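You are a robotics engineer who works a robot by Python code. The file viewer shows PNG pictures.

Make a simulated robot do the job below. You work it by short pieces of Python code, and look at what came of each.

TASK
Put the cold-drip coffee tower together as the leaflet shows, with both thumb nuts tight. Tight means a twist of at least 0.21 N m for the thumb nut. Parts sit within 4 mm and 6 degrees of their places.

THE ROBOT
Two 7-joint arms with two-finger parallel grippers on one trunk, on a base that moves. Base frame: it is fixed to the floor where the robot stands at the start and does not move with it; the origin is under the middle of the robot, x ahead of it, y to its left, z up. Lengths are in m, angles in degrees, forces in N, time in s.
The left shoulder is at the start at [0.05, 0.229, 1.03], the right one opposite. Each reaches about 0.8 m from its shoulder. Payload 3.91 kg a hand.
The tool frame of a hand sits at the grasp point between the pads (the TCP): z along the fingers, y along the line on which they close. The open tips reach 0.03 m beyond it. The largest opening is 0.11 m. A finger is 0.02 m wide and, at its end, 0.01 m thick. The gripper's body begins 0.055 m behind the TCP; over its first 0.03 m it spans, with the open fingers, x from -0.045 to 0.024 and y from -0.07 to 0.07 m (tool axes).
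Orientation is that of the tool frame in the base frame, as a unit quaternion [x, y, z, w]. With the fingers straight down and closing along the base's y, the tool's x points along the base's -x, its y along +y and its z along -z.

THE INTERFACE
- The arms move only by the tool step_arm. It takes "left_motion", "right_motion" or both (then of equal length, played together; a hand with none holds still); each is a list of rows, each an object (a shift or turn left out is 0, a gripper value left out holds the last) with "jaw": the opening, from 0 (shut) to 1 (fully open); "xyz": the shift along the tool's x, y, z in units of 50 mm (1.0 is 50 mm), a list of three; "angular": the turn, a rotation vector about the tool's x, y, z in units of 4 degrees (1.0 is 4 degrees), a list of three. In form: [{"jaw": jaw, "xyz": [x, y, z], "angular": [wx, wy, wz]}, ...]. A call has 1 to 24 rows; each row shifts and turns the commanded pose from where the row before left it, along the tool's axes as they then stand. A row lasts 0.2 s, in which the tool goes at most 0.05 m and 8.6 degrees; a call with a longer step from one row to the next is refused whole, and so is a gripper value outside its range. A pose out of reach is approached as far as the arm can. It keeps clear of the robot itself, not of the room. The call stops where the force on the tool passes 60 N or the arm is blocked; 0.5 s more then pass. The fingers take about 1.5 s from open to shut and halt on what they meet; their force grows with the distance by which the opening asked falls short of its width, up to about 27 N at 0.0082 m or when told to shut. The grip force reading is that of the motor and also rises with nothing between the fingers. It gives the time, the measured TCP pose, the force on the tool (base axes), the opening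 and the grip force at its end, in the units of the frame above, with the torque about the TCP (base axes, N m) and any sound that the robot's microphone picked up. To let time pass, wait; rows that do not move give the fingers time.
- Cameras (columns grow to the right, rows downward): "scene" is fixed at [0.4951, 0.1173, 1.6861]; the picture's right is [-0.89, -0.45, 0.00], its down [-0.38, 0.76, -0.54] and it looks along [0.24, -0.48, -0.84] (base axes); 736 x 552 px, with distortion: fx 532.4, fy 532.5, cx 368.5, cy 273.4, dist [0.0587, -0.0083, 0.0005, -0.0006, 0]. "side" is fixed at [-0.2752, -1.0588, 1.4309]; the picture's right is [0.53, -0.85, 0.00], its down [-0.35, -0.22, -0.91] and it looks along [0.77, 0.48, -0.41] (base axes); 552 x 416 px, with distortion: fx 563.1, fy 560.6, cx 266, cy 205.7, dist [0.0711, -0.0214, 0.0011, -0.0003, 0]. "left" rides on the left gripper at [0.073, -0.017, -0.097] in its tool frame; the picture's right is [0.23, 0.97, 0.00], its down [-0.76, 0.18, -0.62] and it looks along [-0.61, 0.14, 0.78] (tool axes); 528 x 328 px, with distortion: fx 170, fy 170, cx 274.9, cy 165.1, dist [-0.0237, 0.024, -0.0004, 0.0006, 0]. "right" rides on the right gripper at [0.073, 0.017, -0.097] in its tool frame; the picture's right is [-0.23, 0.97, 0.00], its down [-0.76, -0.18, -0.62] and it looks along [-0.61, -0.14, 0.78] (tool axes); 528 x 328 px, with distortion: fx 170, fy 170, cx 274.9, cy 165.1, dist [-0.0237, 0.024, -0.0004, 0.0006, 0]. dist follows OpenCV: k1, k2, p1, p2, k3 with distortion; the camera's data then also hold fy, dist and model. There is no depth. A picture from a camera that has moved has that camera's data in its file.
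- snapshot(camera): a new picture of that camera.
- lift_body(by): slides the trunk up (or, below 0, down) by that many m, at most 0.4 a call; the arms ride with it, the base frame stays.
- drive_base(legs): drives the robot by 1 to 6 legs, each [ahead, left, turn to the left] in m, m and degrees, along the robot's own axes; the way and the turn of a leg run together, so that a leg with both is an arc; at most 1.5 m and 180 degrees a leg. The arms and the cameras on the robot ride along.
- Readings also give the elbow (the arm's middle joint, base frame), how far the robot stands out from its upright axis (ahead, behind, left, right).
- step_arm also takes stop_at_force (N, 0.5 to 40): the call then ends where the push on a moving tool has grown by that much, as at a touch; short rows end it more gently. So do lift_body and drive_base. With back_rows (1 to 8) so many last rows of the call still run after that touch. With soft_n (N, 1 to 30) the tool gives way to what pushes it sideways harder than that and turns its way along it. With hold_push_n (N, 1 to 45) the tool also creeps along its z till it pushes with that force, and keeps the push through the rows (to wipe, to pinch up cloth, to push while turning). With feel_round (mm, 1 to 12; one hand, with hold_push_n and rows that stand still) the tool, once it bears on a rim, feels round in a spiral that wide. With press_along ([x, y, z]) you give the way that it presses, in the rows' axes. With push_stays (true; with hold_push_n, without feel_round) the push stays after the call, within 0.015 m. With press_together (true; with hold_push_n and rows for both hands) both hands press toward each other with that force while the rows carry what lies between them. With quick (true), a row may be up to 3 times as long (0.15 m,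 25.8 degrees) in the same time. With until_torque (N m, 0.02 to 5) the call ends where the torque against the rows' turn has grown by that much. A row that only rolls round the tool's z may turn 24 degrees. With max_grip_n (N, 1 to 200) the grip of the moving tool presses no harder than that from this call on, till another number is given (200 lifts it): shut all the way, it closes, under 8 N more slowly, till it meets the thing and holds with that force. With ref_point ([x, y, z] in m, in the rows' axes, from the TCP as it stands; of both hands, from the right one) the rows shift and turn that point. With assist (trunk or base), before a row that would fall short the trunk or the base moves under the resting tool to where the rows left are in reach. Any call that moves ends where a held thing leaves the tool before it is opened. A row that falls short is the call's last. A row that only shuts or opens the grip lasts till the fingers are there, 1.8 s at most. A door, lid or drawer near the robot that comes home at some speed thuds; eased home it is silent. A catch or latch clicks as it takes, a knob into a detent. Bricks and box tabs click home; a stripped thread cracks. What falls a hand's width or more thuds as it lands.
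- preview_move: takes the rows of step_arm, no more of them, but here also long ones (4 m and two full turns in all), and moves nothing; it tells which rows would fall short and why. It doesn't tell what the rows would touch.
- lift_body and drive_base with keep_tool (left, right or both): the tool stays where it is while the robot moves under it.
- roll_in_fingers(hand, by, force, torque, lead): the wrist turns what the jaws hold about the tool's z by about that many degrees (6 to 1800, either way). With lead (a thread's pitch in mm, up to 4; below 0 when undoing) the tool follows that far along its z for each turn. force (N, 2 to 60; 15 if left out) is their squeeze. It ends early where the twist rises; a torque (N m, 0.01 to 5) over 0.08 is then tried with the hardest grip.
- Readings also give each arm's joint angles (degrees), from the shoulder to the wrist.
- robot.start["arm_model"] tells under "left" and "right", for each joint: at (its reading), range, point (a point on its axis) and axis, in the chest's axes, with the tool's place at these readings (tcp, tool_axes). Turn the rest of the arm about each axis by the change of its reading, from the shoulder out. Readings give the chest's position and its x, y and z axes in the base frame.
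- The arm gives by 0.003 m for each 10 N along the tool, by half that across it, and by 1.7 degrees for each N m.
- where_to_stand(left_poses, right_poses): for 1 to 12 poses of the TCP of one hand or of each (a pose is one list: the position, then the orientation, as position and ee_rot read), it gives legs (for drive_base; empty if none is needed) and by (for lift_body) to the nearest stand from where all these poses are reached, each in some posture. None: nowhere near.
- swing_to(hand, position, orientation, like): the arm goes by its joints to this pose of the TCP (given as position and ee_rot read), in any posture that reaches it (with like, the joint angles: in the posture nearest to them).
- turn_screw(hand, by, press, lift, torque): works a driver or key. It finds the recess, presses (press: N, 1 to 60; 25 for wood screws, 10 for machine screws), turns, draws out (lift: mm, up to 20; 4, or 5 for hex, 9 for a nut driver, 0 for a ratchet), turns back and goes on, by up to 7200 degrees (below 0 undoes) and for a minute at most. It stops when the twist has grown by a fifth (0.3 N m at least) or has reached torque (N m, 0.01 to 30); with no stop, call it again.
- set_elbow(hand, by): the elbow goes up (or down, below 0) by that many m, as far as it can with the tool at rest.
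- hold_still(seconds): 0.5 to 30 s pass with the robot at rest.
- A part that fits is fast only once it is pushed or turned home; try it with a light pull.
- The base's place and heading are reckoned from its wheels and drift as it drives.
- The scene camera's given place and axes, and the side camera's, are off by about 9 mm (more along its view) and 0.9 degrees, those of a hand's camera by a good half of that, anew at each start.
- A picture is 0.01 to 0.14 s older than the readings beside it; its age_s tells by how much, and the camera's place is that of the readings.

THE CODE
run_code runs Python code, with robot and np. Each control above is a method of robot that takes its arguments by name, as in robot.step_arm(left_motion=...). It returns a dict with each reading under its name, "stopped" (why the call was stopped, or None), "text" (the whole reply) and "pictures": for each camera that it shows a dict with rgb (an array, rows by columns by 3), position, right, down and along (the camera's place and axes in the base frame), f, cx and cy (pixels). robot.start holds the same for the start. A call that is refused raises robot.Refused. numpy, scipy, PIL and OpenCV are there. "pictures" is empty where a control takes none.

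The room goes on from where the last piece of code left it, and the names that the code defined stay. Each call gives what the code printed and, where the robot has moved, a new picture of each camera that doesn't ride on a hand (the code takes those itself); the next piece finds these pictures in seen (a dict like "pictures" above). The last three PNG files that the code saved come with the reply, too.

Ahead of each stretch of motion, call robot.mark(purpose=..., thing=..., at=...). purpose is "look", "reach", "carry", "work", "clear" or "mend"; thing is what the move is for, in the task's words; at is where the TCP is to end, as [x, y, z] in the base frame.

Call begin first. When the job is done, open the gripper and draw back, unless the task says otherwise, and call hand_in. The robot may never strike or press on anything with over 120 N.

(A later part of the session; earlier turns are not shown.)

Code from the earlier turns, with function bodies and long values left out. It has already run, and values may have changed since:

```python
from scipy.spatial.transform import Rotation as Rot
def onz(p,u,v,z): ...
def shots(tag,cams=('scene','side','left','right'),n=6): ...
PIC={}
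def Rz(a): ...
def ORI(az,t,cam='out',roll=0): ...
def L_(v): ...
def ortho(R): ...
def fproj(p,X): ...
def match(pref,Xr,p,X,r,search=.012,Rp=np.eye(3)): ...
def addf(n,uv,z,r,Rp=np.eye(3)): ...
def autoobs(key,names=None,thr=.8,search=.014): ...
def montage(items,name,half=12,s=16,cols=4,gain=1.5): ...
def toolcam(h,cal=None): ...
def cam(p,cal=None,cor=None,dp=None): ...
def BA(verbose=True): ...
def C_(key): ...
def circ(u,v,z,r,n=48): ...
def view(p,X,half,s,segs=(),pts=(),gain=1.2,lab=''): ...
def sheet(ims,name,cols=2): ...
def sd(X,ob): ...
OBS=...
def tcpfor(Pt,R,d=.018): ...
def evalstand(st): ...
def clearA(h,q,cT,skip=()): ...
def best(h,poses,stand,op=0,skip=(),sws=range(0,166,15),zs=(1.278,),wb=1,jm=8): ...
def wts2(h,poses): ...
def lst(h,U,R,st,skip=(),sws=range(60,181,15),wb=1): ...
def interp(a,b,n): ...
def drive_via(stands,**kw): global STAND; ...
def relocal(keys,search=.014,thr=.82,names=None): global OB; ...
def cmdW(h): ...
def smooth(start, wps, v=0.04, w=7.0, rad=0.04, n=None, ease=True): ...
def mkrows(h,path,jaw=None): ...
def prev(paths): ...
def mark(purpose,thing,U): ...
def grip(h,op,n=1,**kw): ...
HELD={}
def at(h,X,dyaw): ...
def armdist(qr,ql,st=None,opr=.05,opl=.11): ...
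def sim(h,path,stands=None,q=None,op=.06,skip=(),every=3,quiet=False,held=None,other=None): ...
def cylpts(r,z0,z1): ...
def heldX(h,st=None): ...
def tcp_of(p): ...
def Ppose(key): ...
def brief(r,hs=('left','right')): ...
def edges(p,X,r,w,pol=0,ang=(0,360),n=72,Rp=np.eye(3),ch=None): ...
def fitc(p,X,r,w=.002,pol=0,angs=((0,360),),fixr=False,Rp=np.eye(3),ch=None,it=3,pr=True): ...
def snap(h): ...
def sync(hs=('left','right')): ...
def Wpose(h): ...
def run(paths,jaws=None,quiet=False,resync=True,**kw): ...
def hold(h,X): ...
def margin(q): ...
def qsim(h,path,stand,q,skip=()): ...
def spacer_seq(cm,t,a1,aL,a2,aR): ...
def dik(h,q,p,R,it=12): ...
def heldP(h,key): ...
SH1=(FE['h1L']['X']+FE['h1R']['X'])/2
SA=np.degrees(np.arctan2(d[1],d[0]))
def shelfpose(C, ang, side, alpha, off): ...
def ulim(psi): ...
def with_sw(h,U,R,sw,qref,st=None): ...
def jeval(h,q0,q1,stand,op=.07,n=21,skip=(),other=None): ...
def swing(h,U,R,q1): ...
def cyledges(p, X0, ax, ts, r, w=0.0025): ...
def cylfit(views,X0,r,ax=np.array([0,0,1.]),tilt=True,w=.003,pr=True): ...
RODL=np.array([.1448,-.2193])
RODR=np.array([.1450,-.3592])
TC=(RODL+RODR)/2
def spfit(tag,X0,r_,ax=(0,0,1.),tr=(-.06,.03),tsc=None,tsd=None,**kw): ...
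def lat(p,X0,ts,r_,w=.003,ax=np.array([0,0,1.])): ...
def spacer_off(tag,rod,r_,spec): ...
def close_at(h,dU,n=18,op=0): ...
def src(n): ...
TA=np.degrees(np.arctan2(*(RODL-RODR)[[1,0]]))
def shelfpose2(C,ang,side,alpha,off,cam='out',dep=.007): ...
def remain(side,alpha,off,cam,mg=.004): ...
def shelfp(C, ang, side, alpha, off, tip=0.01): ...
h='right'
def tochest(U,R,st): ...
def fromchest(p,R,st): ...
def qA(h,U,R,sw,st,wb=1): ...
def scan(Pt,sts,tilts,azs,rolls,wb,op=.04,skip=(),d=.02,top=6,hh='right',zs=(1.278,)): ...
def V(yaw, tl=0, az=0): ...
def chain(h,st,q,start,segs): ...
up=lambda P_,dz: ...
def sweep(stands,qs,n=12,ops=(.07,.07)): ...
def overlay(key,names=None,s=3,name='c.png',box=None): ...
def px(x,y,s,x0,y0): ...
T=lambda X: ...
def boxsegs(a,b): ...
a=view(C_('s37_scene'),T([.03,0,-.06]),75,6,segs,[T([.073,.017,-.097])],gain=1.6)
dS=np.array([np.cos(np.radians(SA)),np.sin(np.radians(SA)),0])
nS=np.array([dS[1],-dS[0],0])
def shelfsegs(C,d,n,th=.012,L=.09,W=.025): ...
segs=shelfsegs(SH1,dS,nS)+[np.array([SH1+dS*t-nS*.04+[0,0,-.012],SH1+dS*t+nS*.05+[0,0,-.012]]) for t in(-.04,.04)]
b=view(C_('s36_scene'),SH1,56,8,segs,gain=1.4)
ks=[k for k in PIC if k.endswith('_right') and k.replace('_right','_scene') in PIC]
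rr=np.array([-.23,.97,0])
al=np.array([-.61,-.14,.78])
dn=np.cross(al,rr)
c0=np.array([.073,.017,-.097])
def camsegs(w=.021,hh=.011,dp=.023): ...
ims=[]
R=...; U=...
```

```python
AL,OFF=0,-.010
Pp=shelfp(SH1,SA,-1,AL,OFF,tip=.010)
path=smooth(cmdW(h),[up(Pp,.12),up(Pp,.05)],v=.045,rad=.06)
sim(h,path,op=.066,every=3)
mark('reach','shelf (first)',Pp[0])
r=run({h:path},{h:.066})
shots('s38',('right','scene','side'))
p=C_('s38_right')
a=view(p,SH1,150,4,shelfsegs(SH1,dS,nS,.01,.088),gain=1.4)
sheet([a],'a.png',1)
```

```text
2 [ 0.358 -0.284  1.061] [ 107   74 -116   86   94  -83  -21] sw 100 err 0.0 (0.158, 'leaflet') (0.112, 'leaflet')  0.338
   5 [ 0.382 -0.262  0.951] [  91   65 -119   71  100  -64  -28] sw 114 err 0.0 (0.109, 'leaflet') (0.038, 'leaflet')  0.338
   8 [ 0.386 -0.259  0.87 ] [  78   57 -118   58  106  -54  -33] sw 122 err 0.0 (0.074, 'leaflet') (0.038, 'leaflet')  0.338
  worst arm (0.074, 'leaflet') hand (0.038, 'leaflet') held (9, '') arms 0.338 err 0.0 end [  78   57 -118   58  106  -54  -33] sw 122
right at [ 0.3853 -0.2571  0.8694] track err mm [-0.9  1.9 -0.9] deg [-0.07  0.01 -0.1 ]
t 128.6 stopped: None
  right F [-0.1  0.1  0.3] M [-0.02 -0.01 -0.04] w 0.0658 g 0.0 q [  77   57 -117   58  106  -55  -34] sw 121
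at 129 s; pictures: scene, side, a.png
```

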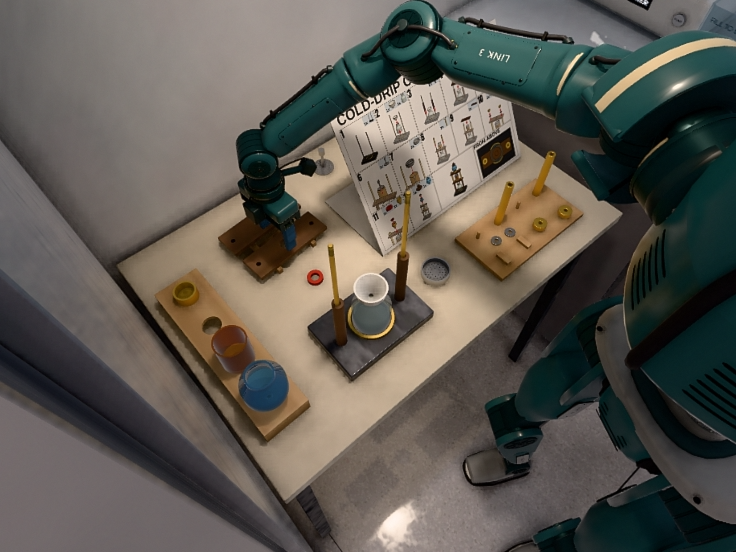

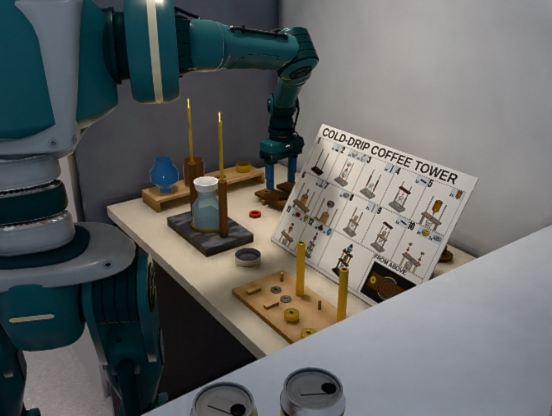

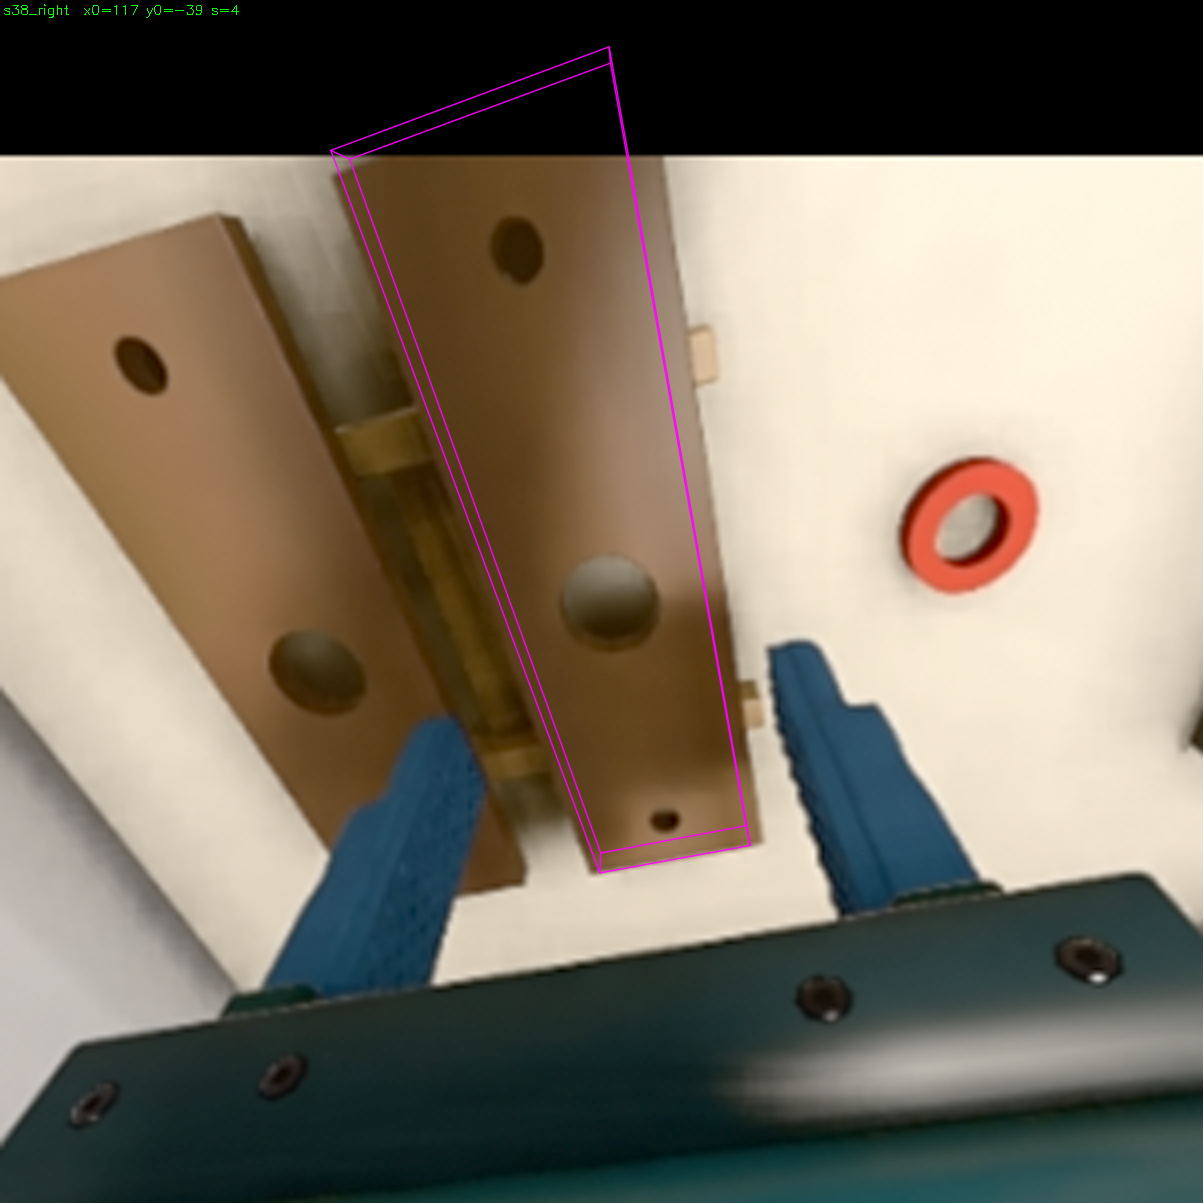

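```python
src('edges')
p=C_('s38_right')
def pick(p,x,y,s,x0,y0,z): return onz(p,*px(x,y,s,x0,y0),z)
for z in(.799,.8005,.802):
    H=[fitc(p,pick(p,x,y,4,117,-39,z),r_,w=.0015,pr=False) for (x,y),r_ in(((517,250),.0048),((610,603),.012),((664,820),.0048))]
    print(z,[(a[0].round(4),round(a[1],4)) for a in H],np.linalg.norm(H[0][0]-H[2][0]).round(4),np.degrees(np.arctan2(*(H[2][0]-H[0][0])[[1,0]])).round(2))
for z in (.8,):
  for nm,(x,y) in {'e1':(335,175),'e2':(590,873),'e3':(662,160),'e4':(761,842),'s2a':(218,213),'s2b':(525,882)}.items():
    X=pick(p,x,y,4,117,-39,z);print(nm,((X-SH1)@dS).round(4),((X-SH1)@nS).round(4))
for z in(.782,.786,.79):
  print(z,[(nm,((pick(p,x,y,4,117,-39,z)-SH1)@dS).round(4),((pick(p,x,y,4,117,-39,z)-SH1)@nS).round(4)) for nm,(x,y) in {'spL':(428,585),'spR':(460,575),'bat':(712,326),'bat2':(719,381)}.items()])
q=C_('s36_scene')
for z in(.782,.786,.79):
  print(z,[(nm,((pick(q,x-906,y,8,229,186,z)-SH1)@dS).round(4),((pick(q,x-906,y,8,229,186,z)-SH1)@nS).round(4)) for nm,(x,y) in {'spL':(1255,388),'bat':(1578,428),'bat2':(1601,449)}.items()])
```

```text
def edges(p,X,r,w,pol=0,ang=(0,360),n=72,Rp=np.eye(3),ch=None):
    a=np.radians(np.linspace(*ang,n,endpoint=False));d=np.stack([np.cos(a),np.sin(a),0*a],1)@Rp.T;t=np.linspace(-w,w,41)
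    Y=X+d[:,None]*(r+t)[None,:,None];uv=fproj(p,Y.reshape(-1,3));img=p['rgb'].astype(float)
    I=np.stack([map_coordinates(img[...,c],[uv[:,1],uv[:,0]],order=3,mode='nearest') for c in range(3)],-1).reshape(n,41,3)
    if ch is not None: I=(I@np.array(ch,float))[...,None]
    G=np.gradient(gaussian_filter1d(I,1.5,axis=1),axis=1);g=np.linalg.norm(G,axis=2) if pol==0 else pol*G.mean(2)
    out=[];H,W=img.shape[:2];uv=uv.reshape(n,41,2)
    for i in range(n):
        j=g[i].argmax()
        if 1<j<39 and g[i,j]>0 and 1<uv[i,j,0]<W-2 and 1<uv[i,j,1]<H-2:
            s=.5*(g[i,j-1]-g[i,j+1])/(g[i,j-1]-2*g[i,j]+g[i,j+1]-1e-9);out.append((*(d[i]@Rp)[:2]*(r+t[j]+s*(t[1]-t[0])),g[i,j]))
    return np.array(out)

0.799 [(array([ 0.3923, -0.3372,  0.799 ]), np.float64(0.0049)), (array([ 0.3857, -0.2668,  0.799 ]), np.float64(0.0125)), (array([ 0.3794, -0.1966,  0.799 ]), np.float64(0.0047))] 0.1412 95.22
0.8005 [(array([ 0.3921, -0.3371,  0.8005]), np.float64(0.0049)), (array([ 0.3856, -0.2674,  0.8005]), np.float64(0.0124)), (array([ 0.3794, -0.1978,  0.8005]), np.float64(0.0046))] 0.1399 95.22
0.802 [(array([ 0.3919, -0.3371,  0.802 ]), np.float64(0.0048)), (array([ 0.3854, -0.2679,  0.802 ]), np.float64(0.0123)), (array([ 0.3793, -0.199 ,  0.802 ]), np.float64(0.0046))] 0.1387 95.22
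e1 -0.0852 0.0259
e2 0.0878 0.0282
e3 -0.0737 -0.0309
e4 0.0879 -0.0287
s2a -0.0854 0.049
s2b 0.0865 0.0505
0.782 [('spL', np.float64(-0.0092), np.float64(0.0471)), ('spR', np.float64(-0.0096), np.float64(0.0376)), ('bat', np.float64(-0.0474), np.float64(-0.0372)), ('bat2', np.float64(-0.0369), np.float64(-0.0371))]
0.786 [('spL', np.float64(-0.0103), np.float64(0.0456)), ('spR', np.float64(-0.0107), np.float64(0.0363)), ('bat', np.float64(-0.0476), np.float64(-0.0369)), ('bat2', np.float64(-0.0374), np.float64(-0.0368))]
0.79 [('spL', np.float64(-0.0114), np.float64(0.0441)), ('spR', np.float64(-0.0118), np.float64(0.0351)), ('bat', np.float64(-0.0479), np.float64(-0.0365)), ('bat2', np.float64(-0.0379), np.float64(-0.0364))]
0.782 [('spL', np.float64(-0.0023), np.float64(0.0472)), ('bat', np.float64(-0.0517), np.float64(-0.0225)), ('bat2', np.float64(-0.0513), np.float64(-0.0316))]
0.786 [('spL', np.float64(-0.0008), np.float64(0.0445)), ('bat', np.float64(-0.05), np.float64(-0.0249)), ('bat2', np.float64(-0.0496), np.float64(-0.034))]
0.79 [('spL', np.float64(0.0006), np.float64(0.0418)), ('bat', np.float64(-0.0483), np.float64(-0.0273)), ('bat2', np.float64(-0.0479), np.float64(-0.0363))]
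at 129 s; pictures: none, as the robot has not moved
```

```python
S1=np.array([.3856,-.2674,.8005]);SA1=95.22
Pp=shelfp(S1,SA1,-1,0,OFF,tip=.009)
path=smooth(cmdW(h),[up(Pp,.025),Pp],v=.014,rad=.01)
r=run({h:path},{h:.069})
U,R=Wpose(h);print(U-Pp[0])
shots('s39',('right',));p=C_('s39_right')
sheet([view(p,S1,150,4,shelfsegs(S1,-Pp[1][:,0],np.cross(-Pp[1][:,0],[0,0,1]),.01,.087,.0285),gain=1.6)],'a.png',1)
```

```text
right at [ 0.3848 -0.2575  0.8207] track err mm [ 0.1 -0.  -0.8] deg [-0.09  0.01  0.09]
t 130.2 stopped: None
  right F [ 0.8 -0.8  0.5] M [0. 0. 0.] w 0.0688 g 0.2 q [  69   52 -114   49  109  -51  -38] sw 124
[ 0.0001 -0.     -0.0008]
at 130 s; pictures: scene, side, a.png
```

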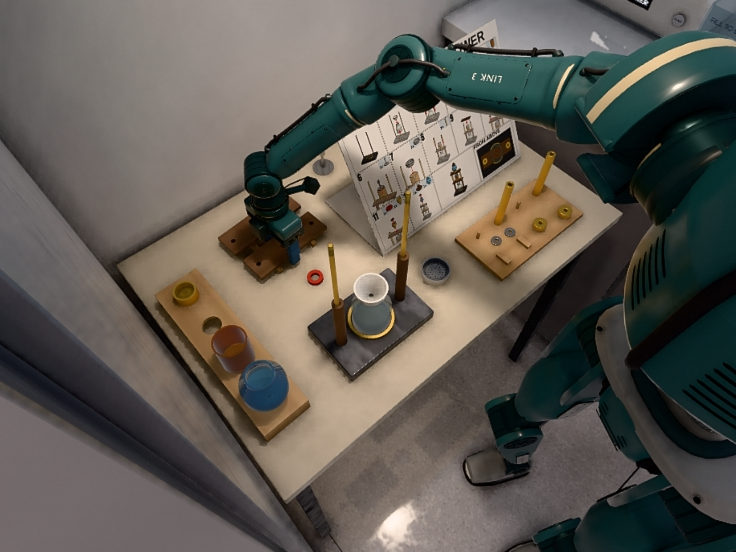

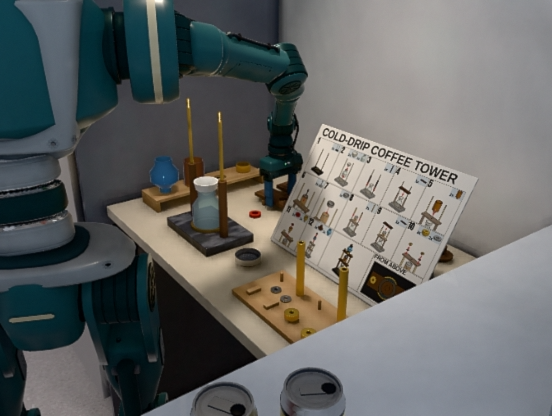

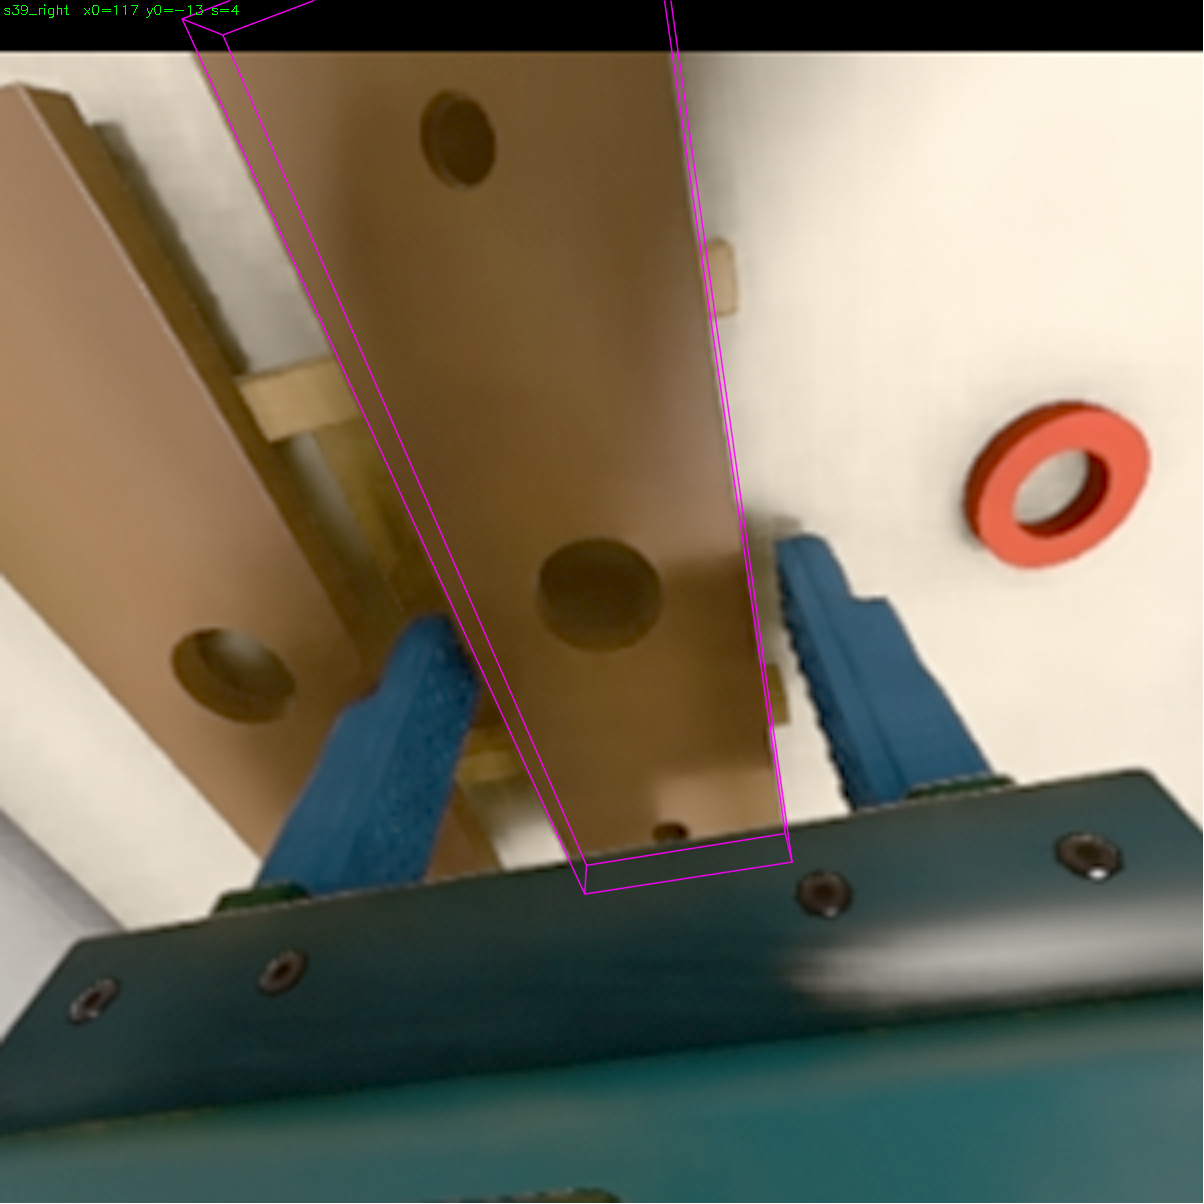

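```python
close_at(h,np.zeros(3),n=26)
shots('s40',('right',),n=10);p=C_('s40_right')
U,R=Wpose(h)
def holes(key,C,Rs,pr=True):
    p=C_(key);out=[]
    for t,r_,an in((.07,.0048,((0,360),)),(0,.0124,((0,360),)),(-.07,.0048,((-80,80),))):
        out.append(fitc(p,C+Rs[:,0]*t,r_,w=.0012,pr=pr,angs=an,fixr=(t<0),Rp=Rs))
    return out
Rs=ORI(SA1-180,0)@np.diag([1,-1,-1.])
H=holes('s40_right',S1,Rs)
print([(R.T@(a[0]-U)).round(4) for a in H])
```

```text
t 131.2 stopped: None
  right F [-0.3  0.1  0. ] M [ 0.01  0.03 -0.02] w 0.0574 g 26.7 q [  69   52 -114   49  109  -51  -38] sw 124
   fit s40 right [ 0.3923 -0.3367  0.8005] r 0.0049 mad mm 0.06 72
   fit s40 right [ 0.3858 -0.2676  0.8005] r 0.0124 mad mm 0.1 72
   fit s40 right [ 0.3793 -0.1982  0.8005] r 0.0048 mad mm 0.06 32
[array([ 0.0797, -0.0002,  0.0203]), array([ 0.0103, -0.0001,  0.0202]), array([-0.0594, -0.    ,  0.0202])]
at 131 s; pictures: scene, side
```

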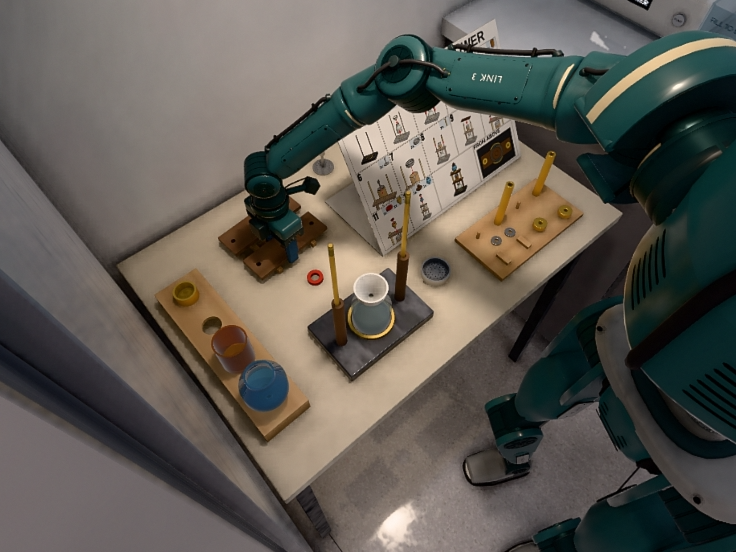

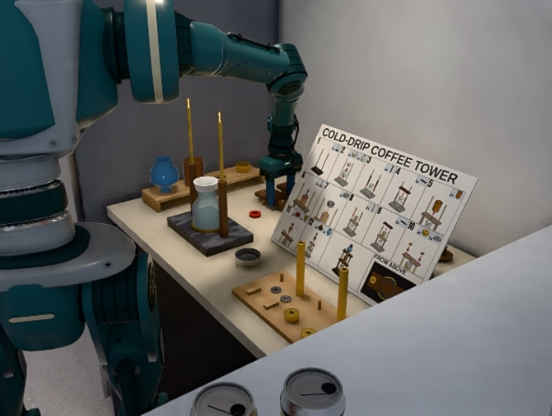

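```python
U,R=Wpose(h);hold(h,U+R@[.0102,-.0001,.0205])
def shelfat(C,ang,pitch=0,roll=0):
    R=ORI(ang-180,0)@Rot.from_euler('xy',[roll,pitch],degrees=True).as_matrix();return (np.array(C,float)-R@HELD[h][0],R)
SHP=np.array([[a,b,c] for a in np.linspace(-.087,.087,9) for b in(-.029,0,.029) for c in(0,-.01)])
Pm=shelfat([TC[0]+.10,TC[1],1.128],TA)
p_,R_=cmdW(h)
path=smooth((p_,R_),[(p_+[0,0,.07],R_),(Pm[0]+[.06,.012,-.04],Pm[1]),Pm],v=.04,rad=.05)
sim(h,path,op=.057,held=SHP@Rz(np.radians(SA1)).T,skip=('sh1',),every=3)
mark('carry','shelf (first) onto the rods',shelfat([*TC,.951],TA)[0])
r=run({h:path})
OBS.pop('sh1')
shots('s41',('right','scene','side'),n=10)
overlay('s41_right',s=3)
```

```text
held [ 0.0102 -0.0001  0.0205]
   2 [ 0.375 -0.259  0.918] [  85   63 -117   69  100  -60  -26] sw 116 err 0.0 (0.099, 'leaflet') (0.041, 'leaflet') (0.055, 'leaflet') 0.338
   5 [ 0.335 -0.263  1.026] [ 102   72 -116   88   94  -75  -13] sw 103 err 0.0 (0.15, 'leaflet') (0.095, 'leaflet') (0.044, 'leaflet') 0.338
   8 [ 0.28  -0.272  1.125] [ 114   77 -111  102   96  -91   -1] sw 93 err 0.0 (0.219, 'leaflet') (0.099, 'rodL') (0.102, 'rodL') 0.338
   10 [ 0.245 -0.279  1.148] [ 117   78 -109  109   98  -95    6] sw 90 err 0.0 (0.222, 'leaflet') (0.078, 'rodL') (0.069, 'rodR') 0.338
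  worst arm (0.063, 'leaflet') hand (0.012, 'sh2') held (0.013, 'sh2') arms 0.338 err 0.0 end [ 117   78 -109  109   98  -95    6] sw 90
right at [ 0.2449 -0.2809  1.15  ] track err mm [ 0.1 -1.9  1.5] deg [ 0.08 -0.11  0.1 ]
t 133.8 stopped: None
  right F [-0.1  0.2 -0.2] M [-0.    0.01  0.  ] w 0.0574 g 26.6 q [ 118   78 -109  110   98  -95    6] sw 90
at 134 s; pictures: scene, side, c.png
```

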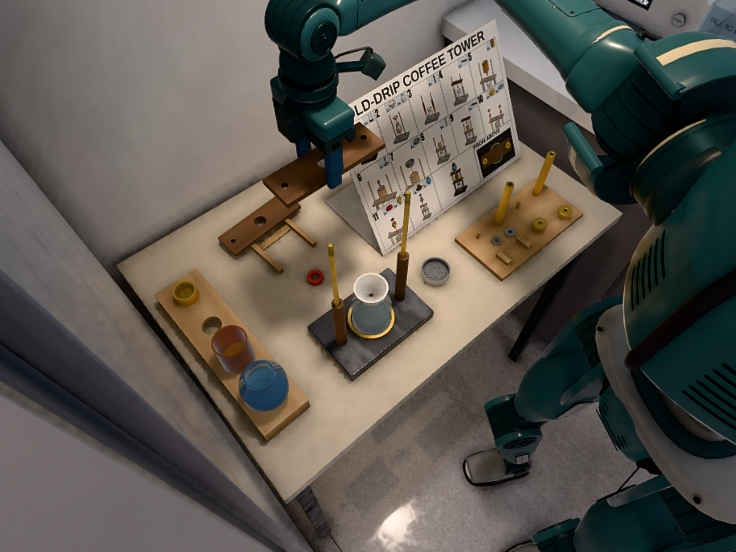

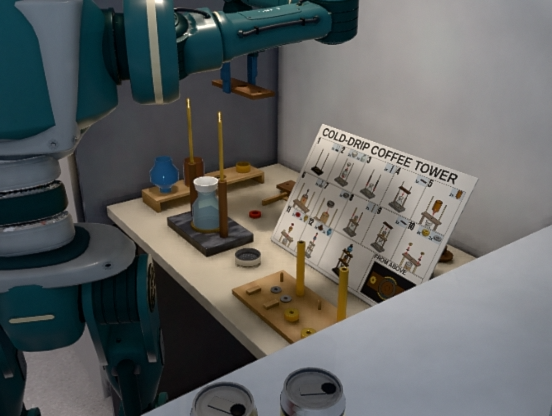

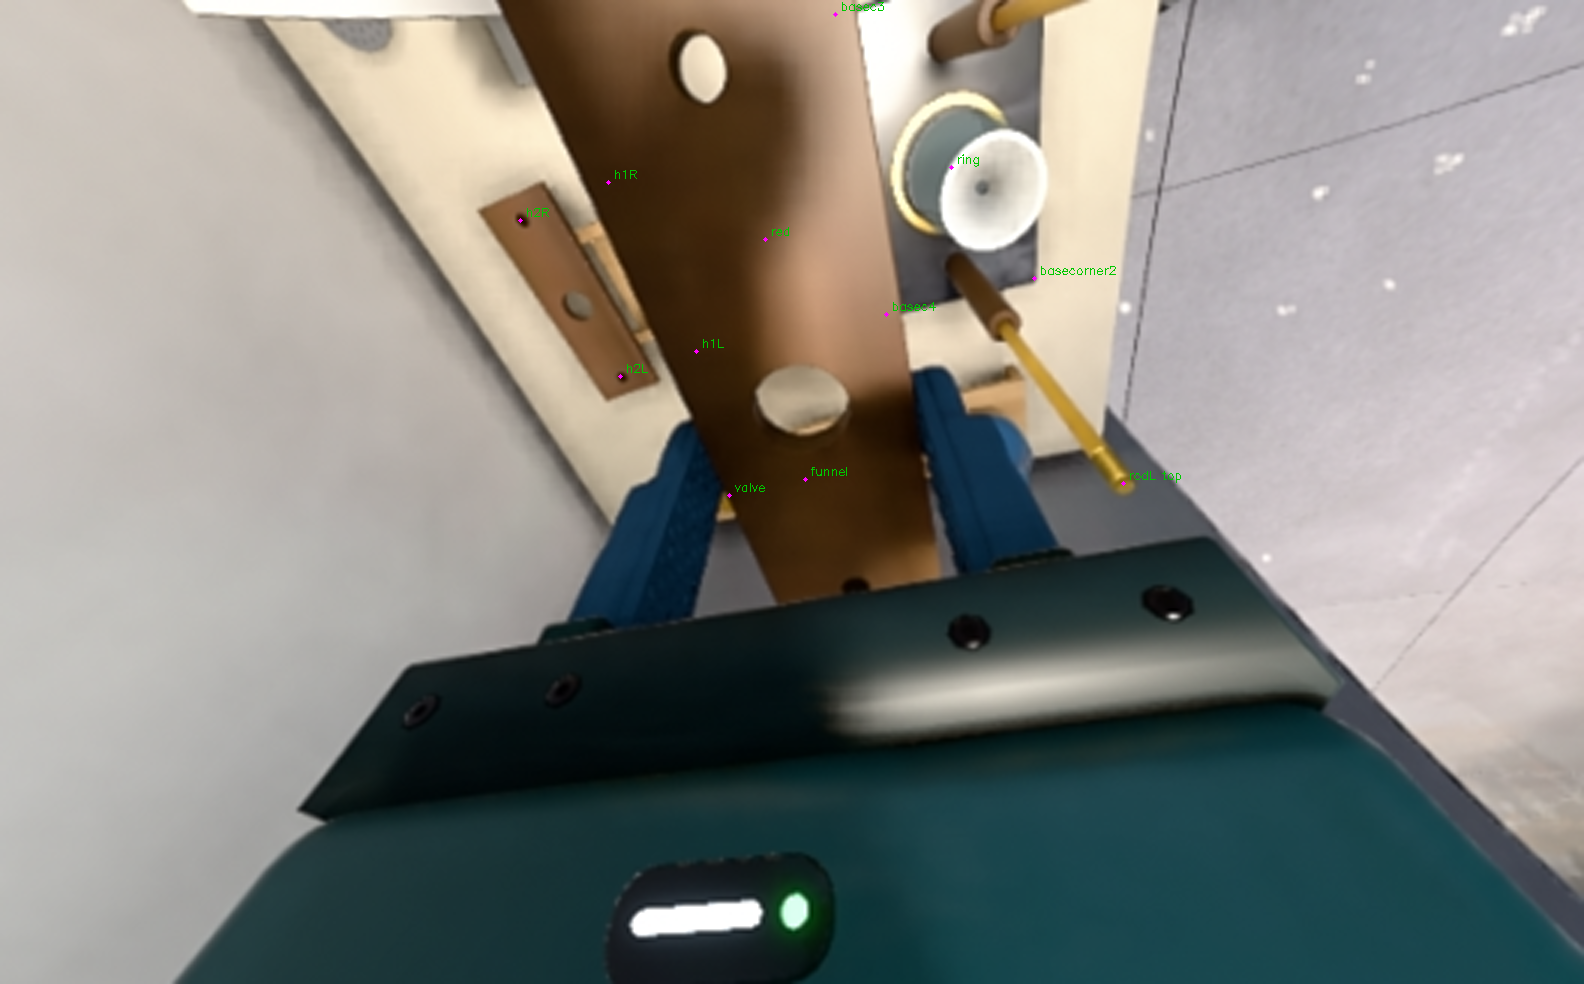

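```python
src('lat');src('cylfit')
p=C_('s41_right');U,R=Wpose(h)
Rs=R@np.diag([1,-1,-1.])
H=holes('s41_right',heldX(h)[0],Rs);print([(R.T@(a[0]-U)).round(4) for a in H])
print(lat(p,np.array([*RODL,1.0]),np.linspace(-.045,.075,9),.004))
print(lat(p,np.array([*RODR,1.0]),np.linspace(-.045,-.02,5),.004))
sheet([view(p,[*RODL,1.095],20,16,[circ(*RODL,1.1,.004),circ(*RODL,1.083,.004)],gain=1.3),view(p,[*RODR,.94],30,11,[circ(*RODR,.94,.0098),circ(*RODR,.94,.004)],gain=1.3)],'a.png')
```

```text
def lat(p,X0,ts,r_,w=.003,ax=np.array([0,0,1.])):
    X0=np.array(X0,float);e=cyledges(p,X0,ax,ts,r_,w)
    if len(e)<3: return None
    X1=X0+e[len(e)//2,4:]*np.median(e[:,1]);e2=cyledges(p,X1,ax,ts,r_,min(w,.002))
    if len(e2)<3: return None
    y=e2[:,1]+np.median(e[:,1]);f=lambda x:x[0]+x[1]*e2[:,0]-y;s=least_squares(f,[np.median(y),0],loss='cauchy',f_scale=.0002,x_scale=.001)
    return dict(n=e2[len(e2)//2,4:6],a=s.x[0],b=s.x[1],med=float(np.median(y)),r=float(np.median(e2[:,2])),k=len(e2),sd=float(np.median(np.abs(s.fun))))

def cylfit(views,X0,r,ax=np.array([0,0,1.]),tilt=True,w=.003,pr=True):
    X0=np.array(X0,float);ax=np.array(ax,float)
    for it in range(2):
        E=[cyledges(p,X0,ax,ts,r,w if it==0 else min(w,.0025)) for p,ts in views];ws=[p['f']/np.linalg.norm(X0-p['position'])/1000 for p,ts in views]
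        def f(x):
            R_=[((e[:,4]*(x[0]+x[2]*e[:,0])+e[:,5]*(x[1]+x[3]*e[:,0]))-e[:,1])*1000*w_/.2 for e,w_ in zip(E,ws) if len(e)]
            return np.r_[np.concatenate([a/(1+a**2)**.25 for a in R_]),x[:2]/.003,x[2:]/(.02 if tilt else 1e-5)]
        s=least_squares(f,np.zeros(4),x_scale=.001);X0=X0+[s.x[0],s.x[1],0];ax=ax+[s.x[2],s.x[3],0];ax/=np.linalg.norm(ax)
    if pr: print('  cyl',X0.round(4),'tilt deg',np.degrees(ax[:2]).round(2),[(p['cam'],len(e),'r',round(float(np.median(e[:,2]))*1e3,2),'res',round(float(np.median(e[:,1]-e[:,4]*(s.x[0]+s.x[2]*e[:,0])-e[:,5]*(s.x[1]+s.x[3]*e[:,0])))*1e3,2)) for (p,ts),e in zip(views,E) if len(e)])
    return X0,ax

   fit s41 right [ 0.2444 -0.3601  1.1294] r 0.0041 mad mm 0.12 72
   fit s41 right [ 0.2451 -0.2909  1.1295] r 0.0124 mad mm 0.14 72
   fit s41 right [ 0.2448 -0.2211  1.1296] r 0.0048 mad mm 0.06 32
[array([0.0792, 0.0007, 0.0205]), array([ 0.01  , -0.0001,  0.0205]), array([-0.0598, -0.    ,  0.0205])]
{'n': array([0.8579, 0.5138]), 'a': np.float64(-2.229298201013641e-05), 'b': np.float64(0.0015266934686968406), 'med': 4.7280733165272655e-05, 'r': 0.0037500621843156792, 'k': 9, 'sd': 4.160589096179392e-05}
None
at 134 s; pictures: a.png
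```

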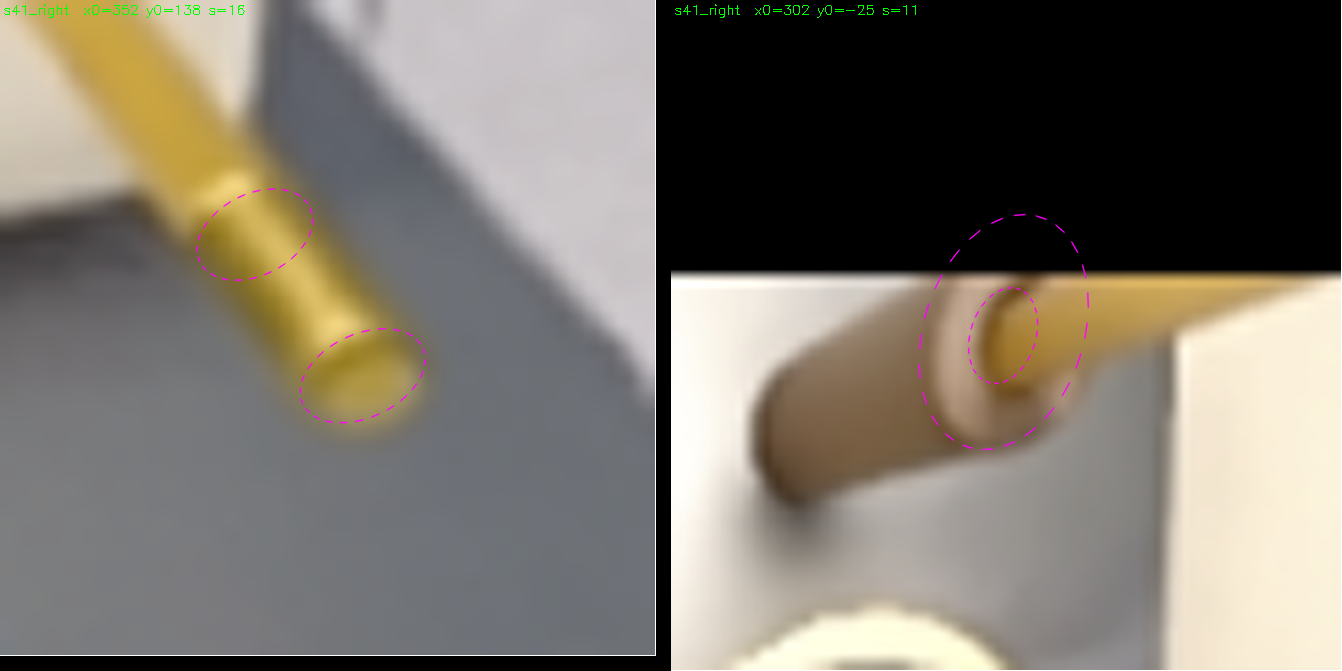

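```python
Pm=shelfat([TC[0],TC[1],1.118],TA)
path=smooth(cmdW(h),[(Pm[0]+[.02,0,.004],Pm[1]),Pm],v=.025,rad=.01)
r=run({h:path})
shots('s42',('right','scene','side'),n=10)
def shelfcheck(tag,zt=1.1005):
    U,R=Ppose(tag+'_right');C=U+R@HELD[h][0];Rs=R@np.diag([1,-1,-1.]);HR,HL=C+R[:,0]*.07,C-R[:,0]*.07
    print('holeR-rod',((HR[:2]-RODR)*1e3).round(2),'holeL-rod',((HL[:2]-RODL)*1e3).round(2),'z',HR[2].round(4),HL[2].round(4))
    ims=[];cc=lambda X,r_:circ(*X,r_)
    ims.append(view(C_(tag+'_right'),HR,20,14,[cc(HR,.0048),cc(HR-[0,0,.01],.0048),cc([*RODR,zt],.004)],gain=1.5))
    for c,X,rd in(('scene',HR,RODR),('side',HR,RODR),('right',HL,RODL),('scene',HL,RODL),('side',HL,RODL)):
        ims.append(view(C_(tag+'_'+c),X,26,11,[cc(X,.0048),cc([*rd,zt],.004),np.array([[*rd,1.0],[*rd,1.1]])]+shelfsegs(C,R[:,0],R[:,1],.01,.087,.0287)*(c!='right'),gain=1.5))
    sheet(ims,'a.png',3)
shelfcheck('s42')
```

```text
right at [ 0.1466 -0.2785  1.1384] track err mm [ 1.8  0.5 -0.1] deg [ 0.13  0.42 -0.37]
t 135.4 stopped: None
  right F [-0.1  0.8 -0.7] M [ 0.02 -0.    0.  ] w 0.0574 g 27.2 q [ 116   74 -109  126  100  -91   26] sw 93
holeR-rod [1.12 0.51] holeL-rod [2.02 0.6 ] z 1.1178 1.1181
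at 135 s; pictures: scene, side, a.png
```

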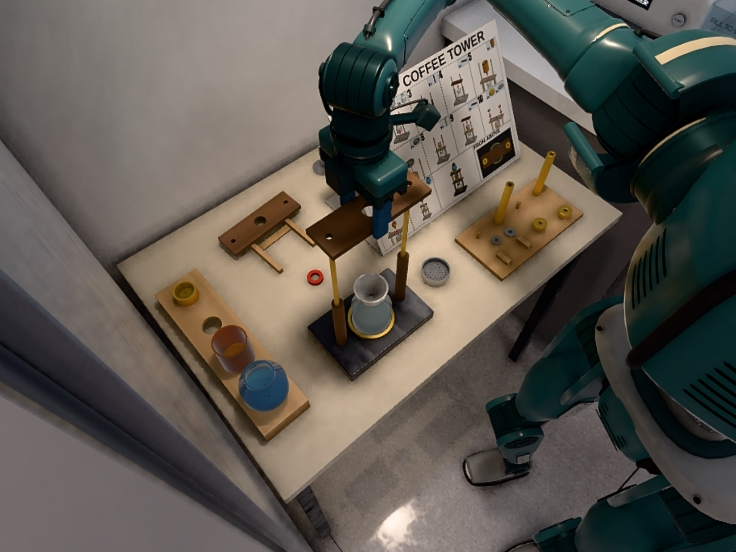

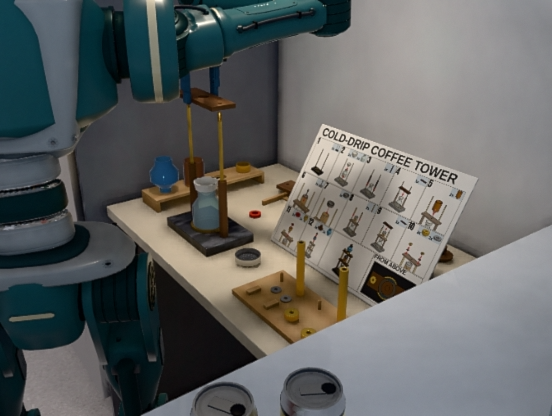

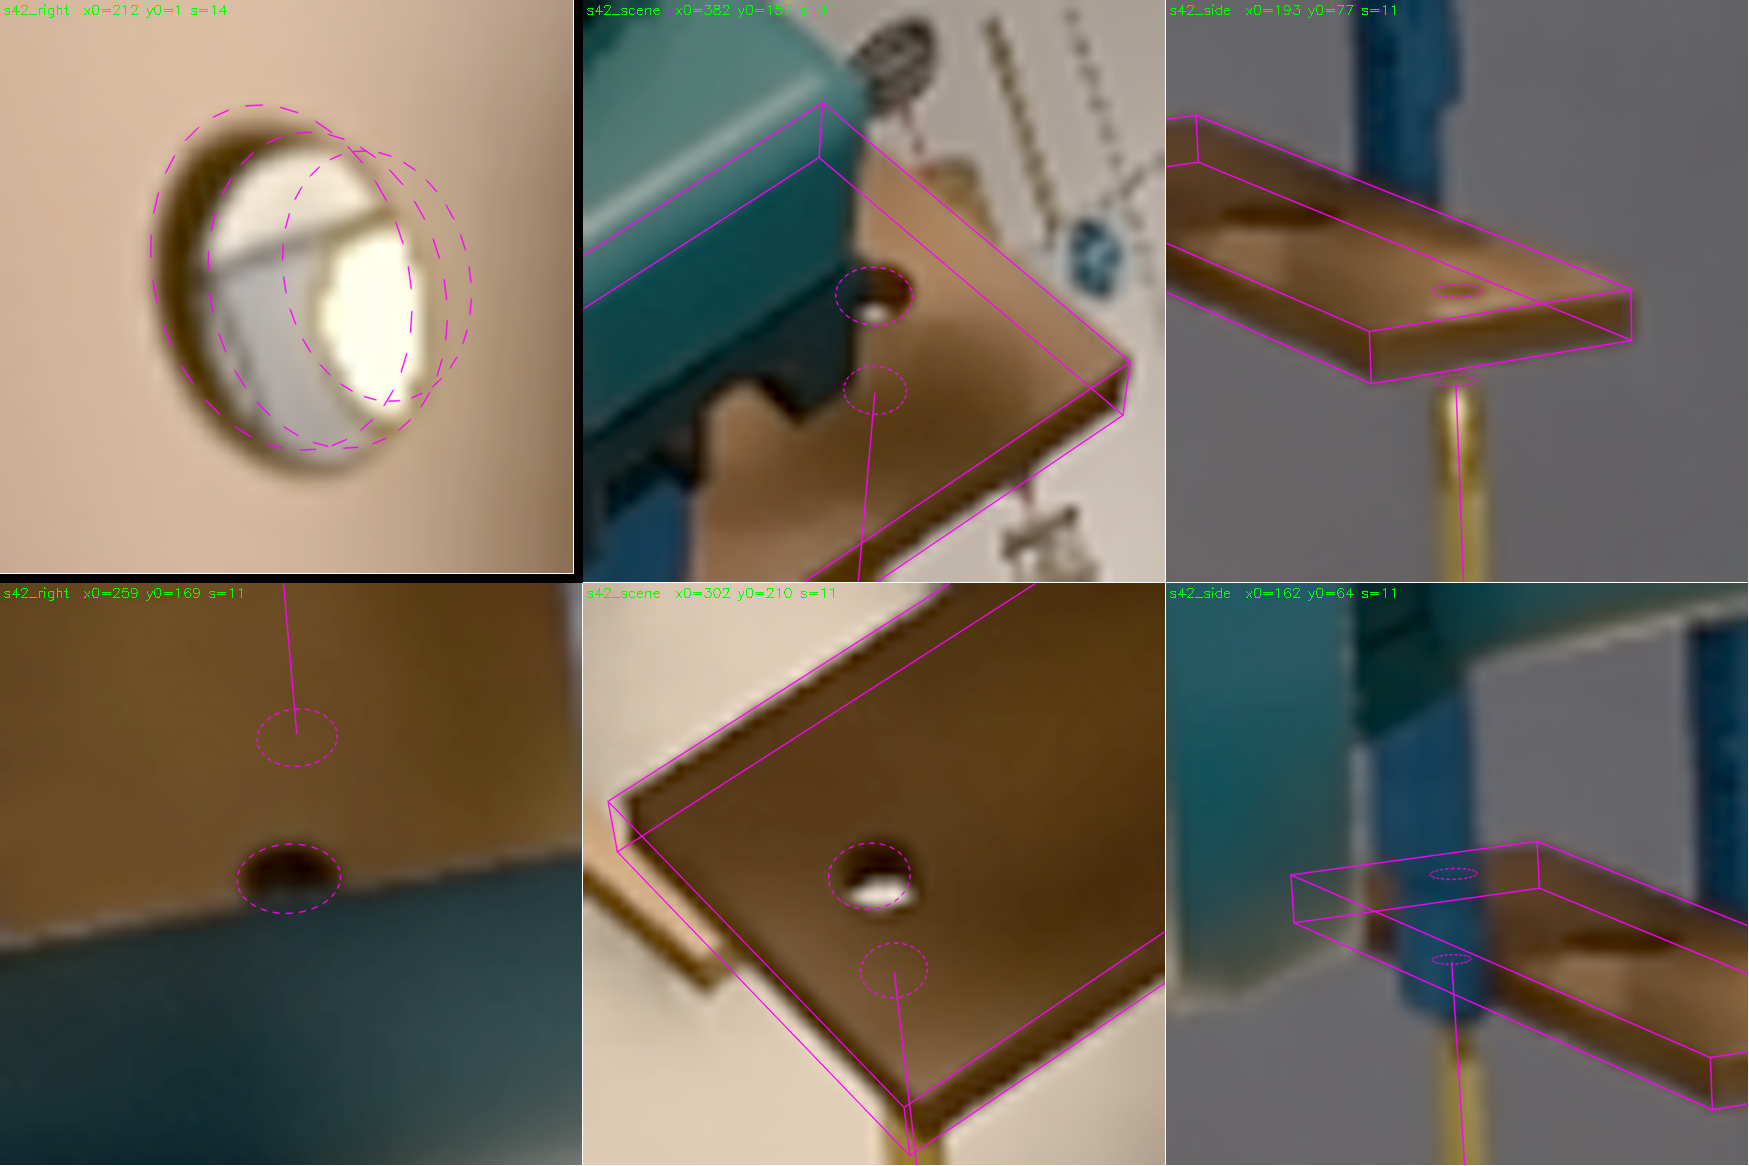

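```python
U,R=Ppose('s42_right');C=U+R@HELD[h][0];HR,HL=C+R[:,0]*.07,C-R[:,0]*.07
p=C_('s42_right')
a=fitc(p,HR,.0048,w=.0012,angs=((-170,20),),fixr=True)
b=fitc(p,[RODR[0]-.0005,RODR[1]+.001,1.1005],.0036,w=.001,angs=((-70,70),),fixr=True,pol=-1)
print('R hole-rod',((a[0]-b[0])*1e3).round(2))
q=C_('s42_scene')
a2=fitc(q,HL,.0048,w=.0015,fixr=False,angs=((-150,30),));a2=fitc(q,HL,.0048,w=.0015,fixr=True,angs=((-150,30),))
l=lat(q,np.array([*RODL,1.0]),np.linspace(-.03,.045,9),.004);print(l)
print('L lateral hole-rod',((a2[0][:2]-RODL)@l['n']-l['med'])*1e3)
a3=fitc(q,HR,.0048,w=.0015,fixr=True,angs=((-150,-10),))
l2=lat(q,np.array([*RODR,1.0]),np.linspace(-.03,.045,9),.004);print(l2)
print('R lateral hole-rod',((a3[0][:2]-RODR)@l2['n']-l2['med'])*1e3)
s=C_('s42_side');print(lat(s,np.array([*RODL,1.0]),np.linspace(-.03,.075,9),.004),lat(s,np.array([*RODR,1.0]),np.linspace(-.03,.075,9),.004))
print(lat(p,np.array([*RODL,1.0]),np.linspace(-.045,.045,9),.004))
```

```text
fit s42 right [ 0.1464 -0.3581  1.1178] r 0.0048 mad mm 0.08 38
   fit s42 right [ 0.144  -0.3575  1.1005] r 0.0036 mad mm 0.1 28
R hole-rod [ 2.33 -0.59 17.26]
   fit s42 scene [ 0.147  -0.2204  1.1181] r 0.0043 mad mm 0.05 36
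   fit s42 scene [ 0.1467 -0.22    1.1181] r 0.0048 mad mm 0.12 36
{'n': array([-0.5376, -0.8432]), 'a': np.float64(0.00014851687350003322), 'b': np.float64(0.0006757130556052624), 'med': 0.00018348052983045422, 'r': 0.0037501608326541277, 'k': 9, 'sd': 0.00010194067945037109}
L lateral hole-rod -0.5845597830529273
   fit s42 scene [ 0.1466 -0.3596  1.1178] r 0.0048 mad mm 0.11 28
{'n': array([-0.7206, -0.6934]), 'a': np.float64(-0.00041894933581417275), 'b': np.float64(0.00946539906123705), 'med': -0.0005139022927756268, 'r': 0.004156905637687622, 'k': 9, 'sd': 0.00010232872143271126}
R lateral hole-rod -0.39236625244043877
{'n': array([ 0.8906, -0.4548]), 'a': np.float64(-0.0001226327158465578), 'b': np.float64(0.0032837711090848765), 'med': -1.9882100121542713e-05, 'r': 0.003761455160272858, 'k': 9, 'sd': 0.00011119105181407534} {'n': array([ 0.8644, -0.5028]), 'a': np.float64(9.754910339426554e-06), 'b': np.float64(0.008026001279756891), 'med': 0.00024262590682909858, 'r': 0.004164332100970789, 'k': 9, 'sd': 0.0002453864351782968}
{'n': array([ 0.9891, -0.1472]), 'a': np.float64(0.0011998505861600482), 'b': np.float64(-0.00012482151262964495), 'med': 0.0012271606708504578, 'r': 0.00352991173257229, 'k': 9, 'sd': 0.000418898951333839}
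at 135 s; pictures: none, as the robot has not moved
```

```python
U,R=Wpose(h);C=U+R@HELD[h][0]
ang=np.degrees(np.arctan2(-R[1,0],-R[0,0]))+.15
Pm=shelfat(C+[-.00185,.0006,-.005],ang)
r=run({h:smooth(cmdW(h),[Pm],n=2,ease=False)})
shots('s43',('right','scene','side'),n=10);shelfcheck('s43')
```

```text
right at [ 0.1446 -0.2788  1.1334] track err mm [ 0.1 -0.9  0. ] deg [-0.2  -0.01  0.43]
t 136.0 stopped: None
  right F [ 0.  -0.9 -0.2] M [-0.02  0.    0.  ] w 0.0574 g 26.5 q [ 116   73 -109  126   99  -90   26] sw 94
holeR-rod [0.17 0.15] holeL-rod [-0.36  0.25] z 1.1132 1.1127
at 136 s; pictures: scene, side, a.png
```

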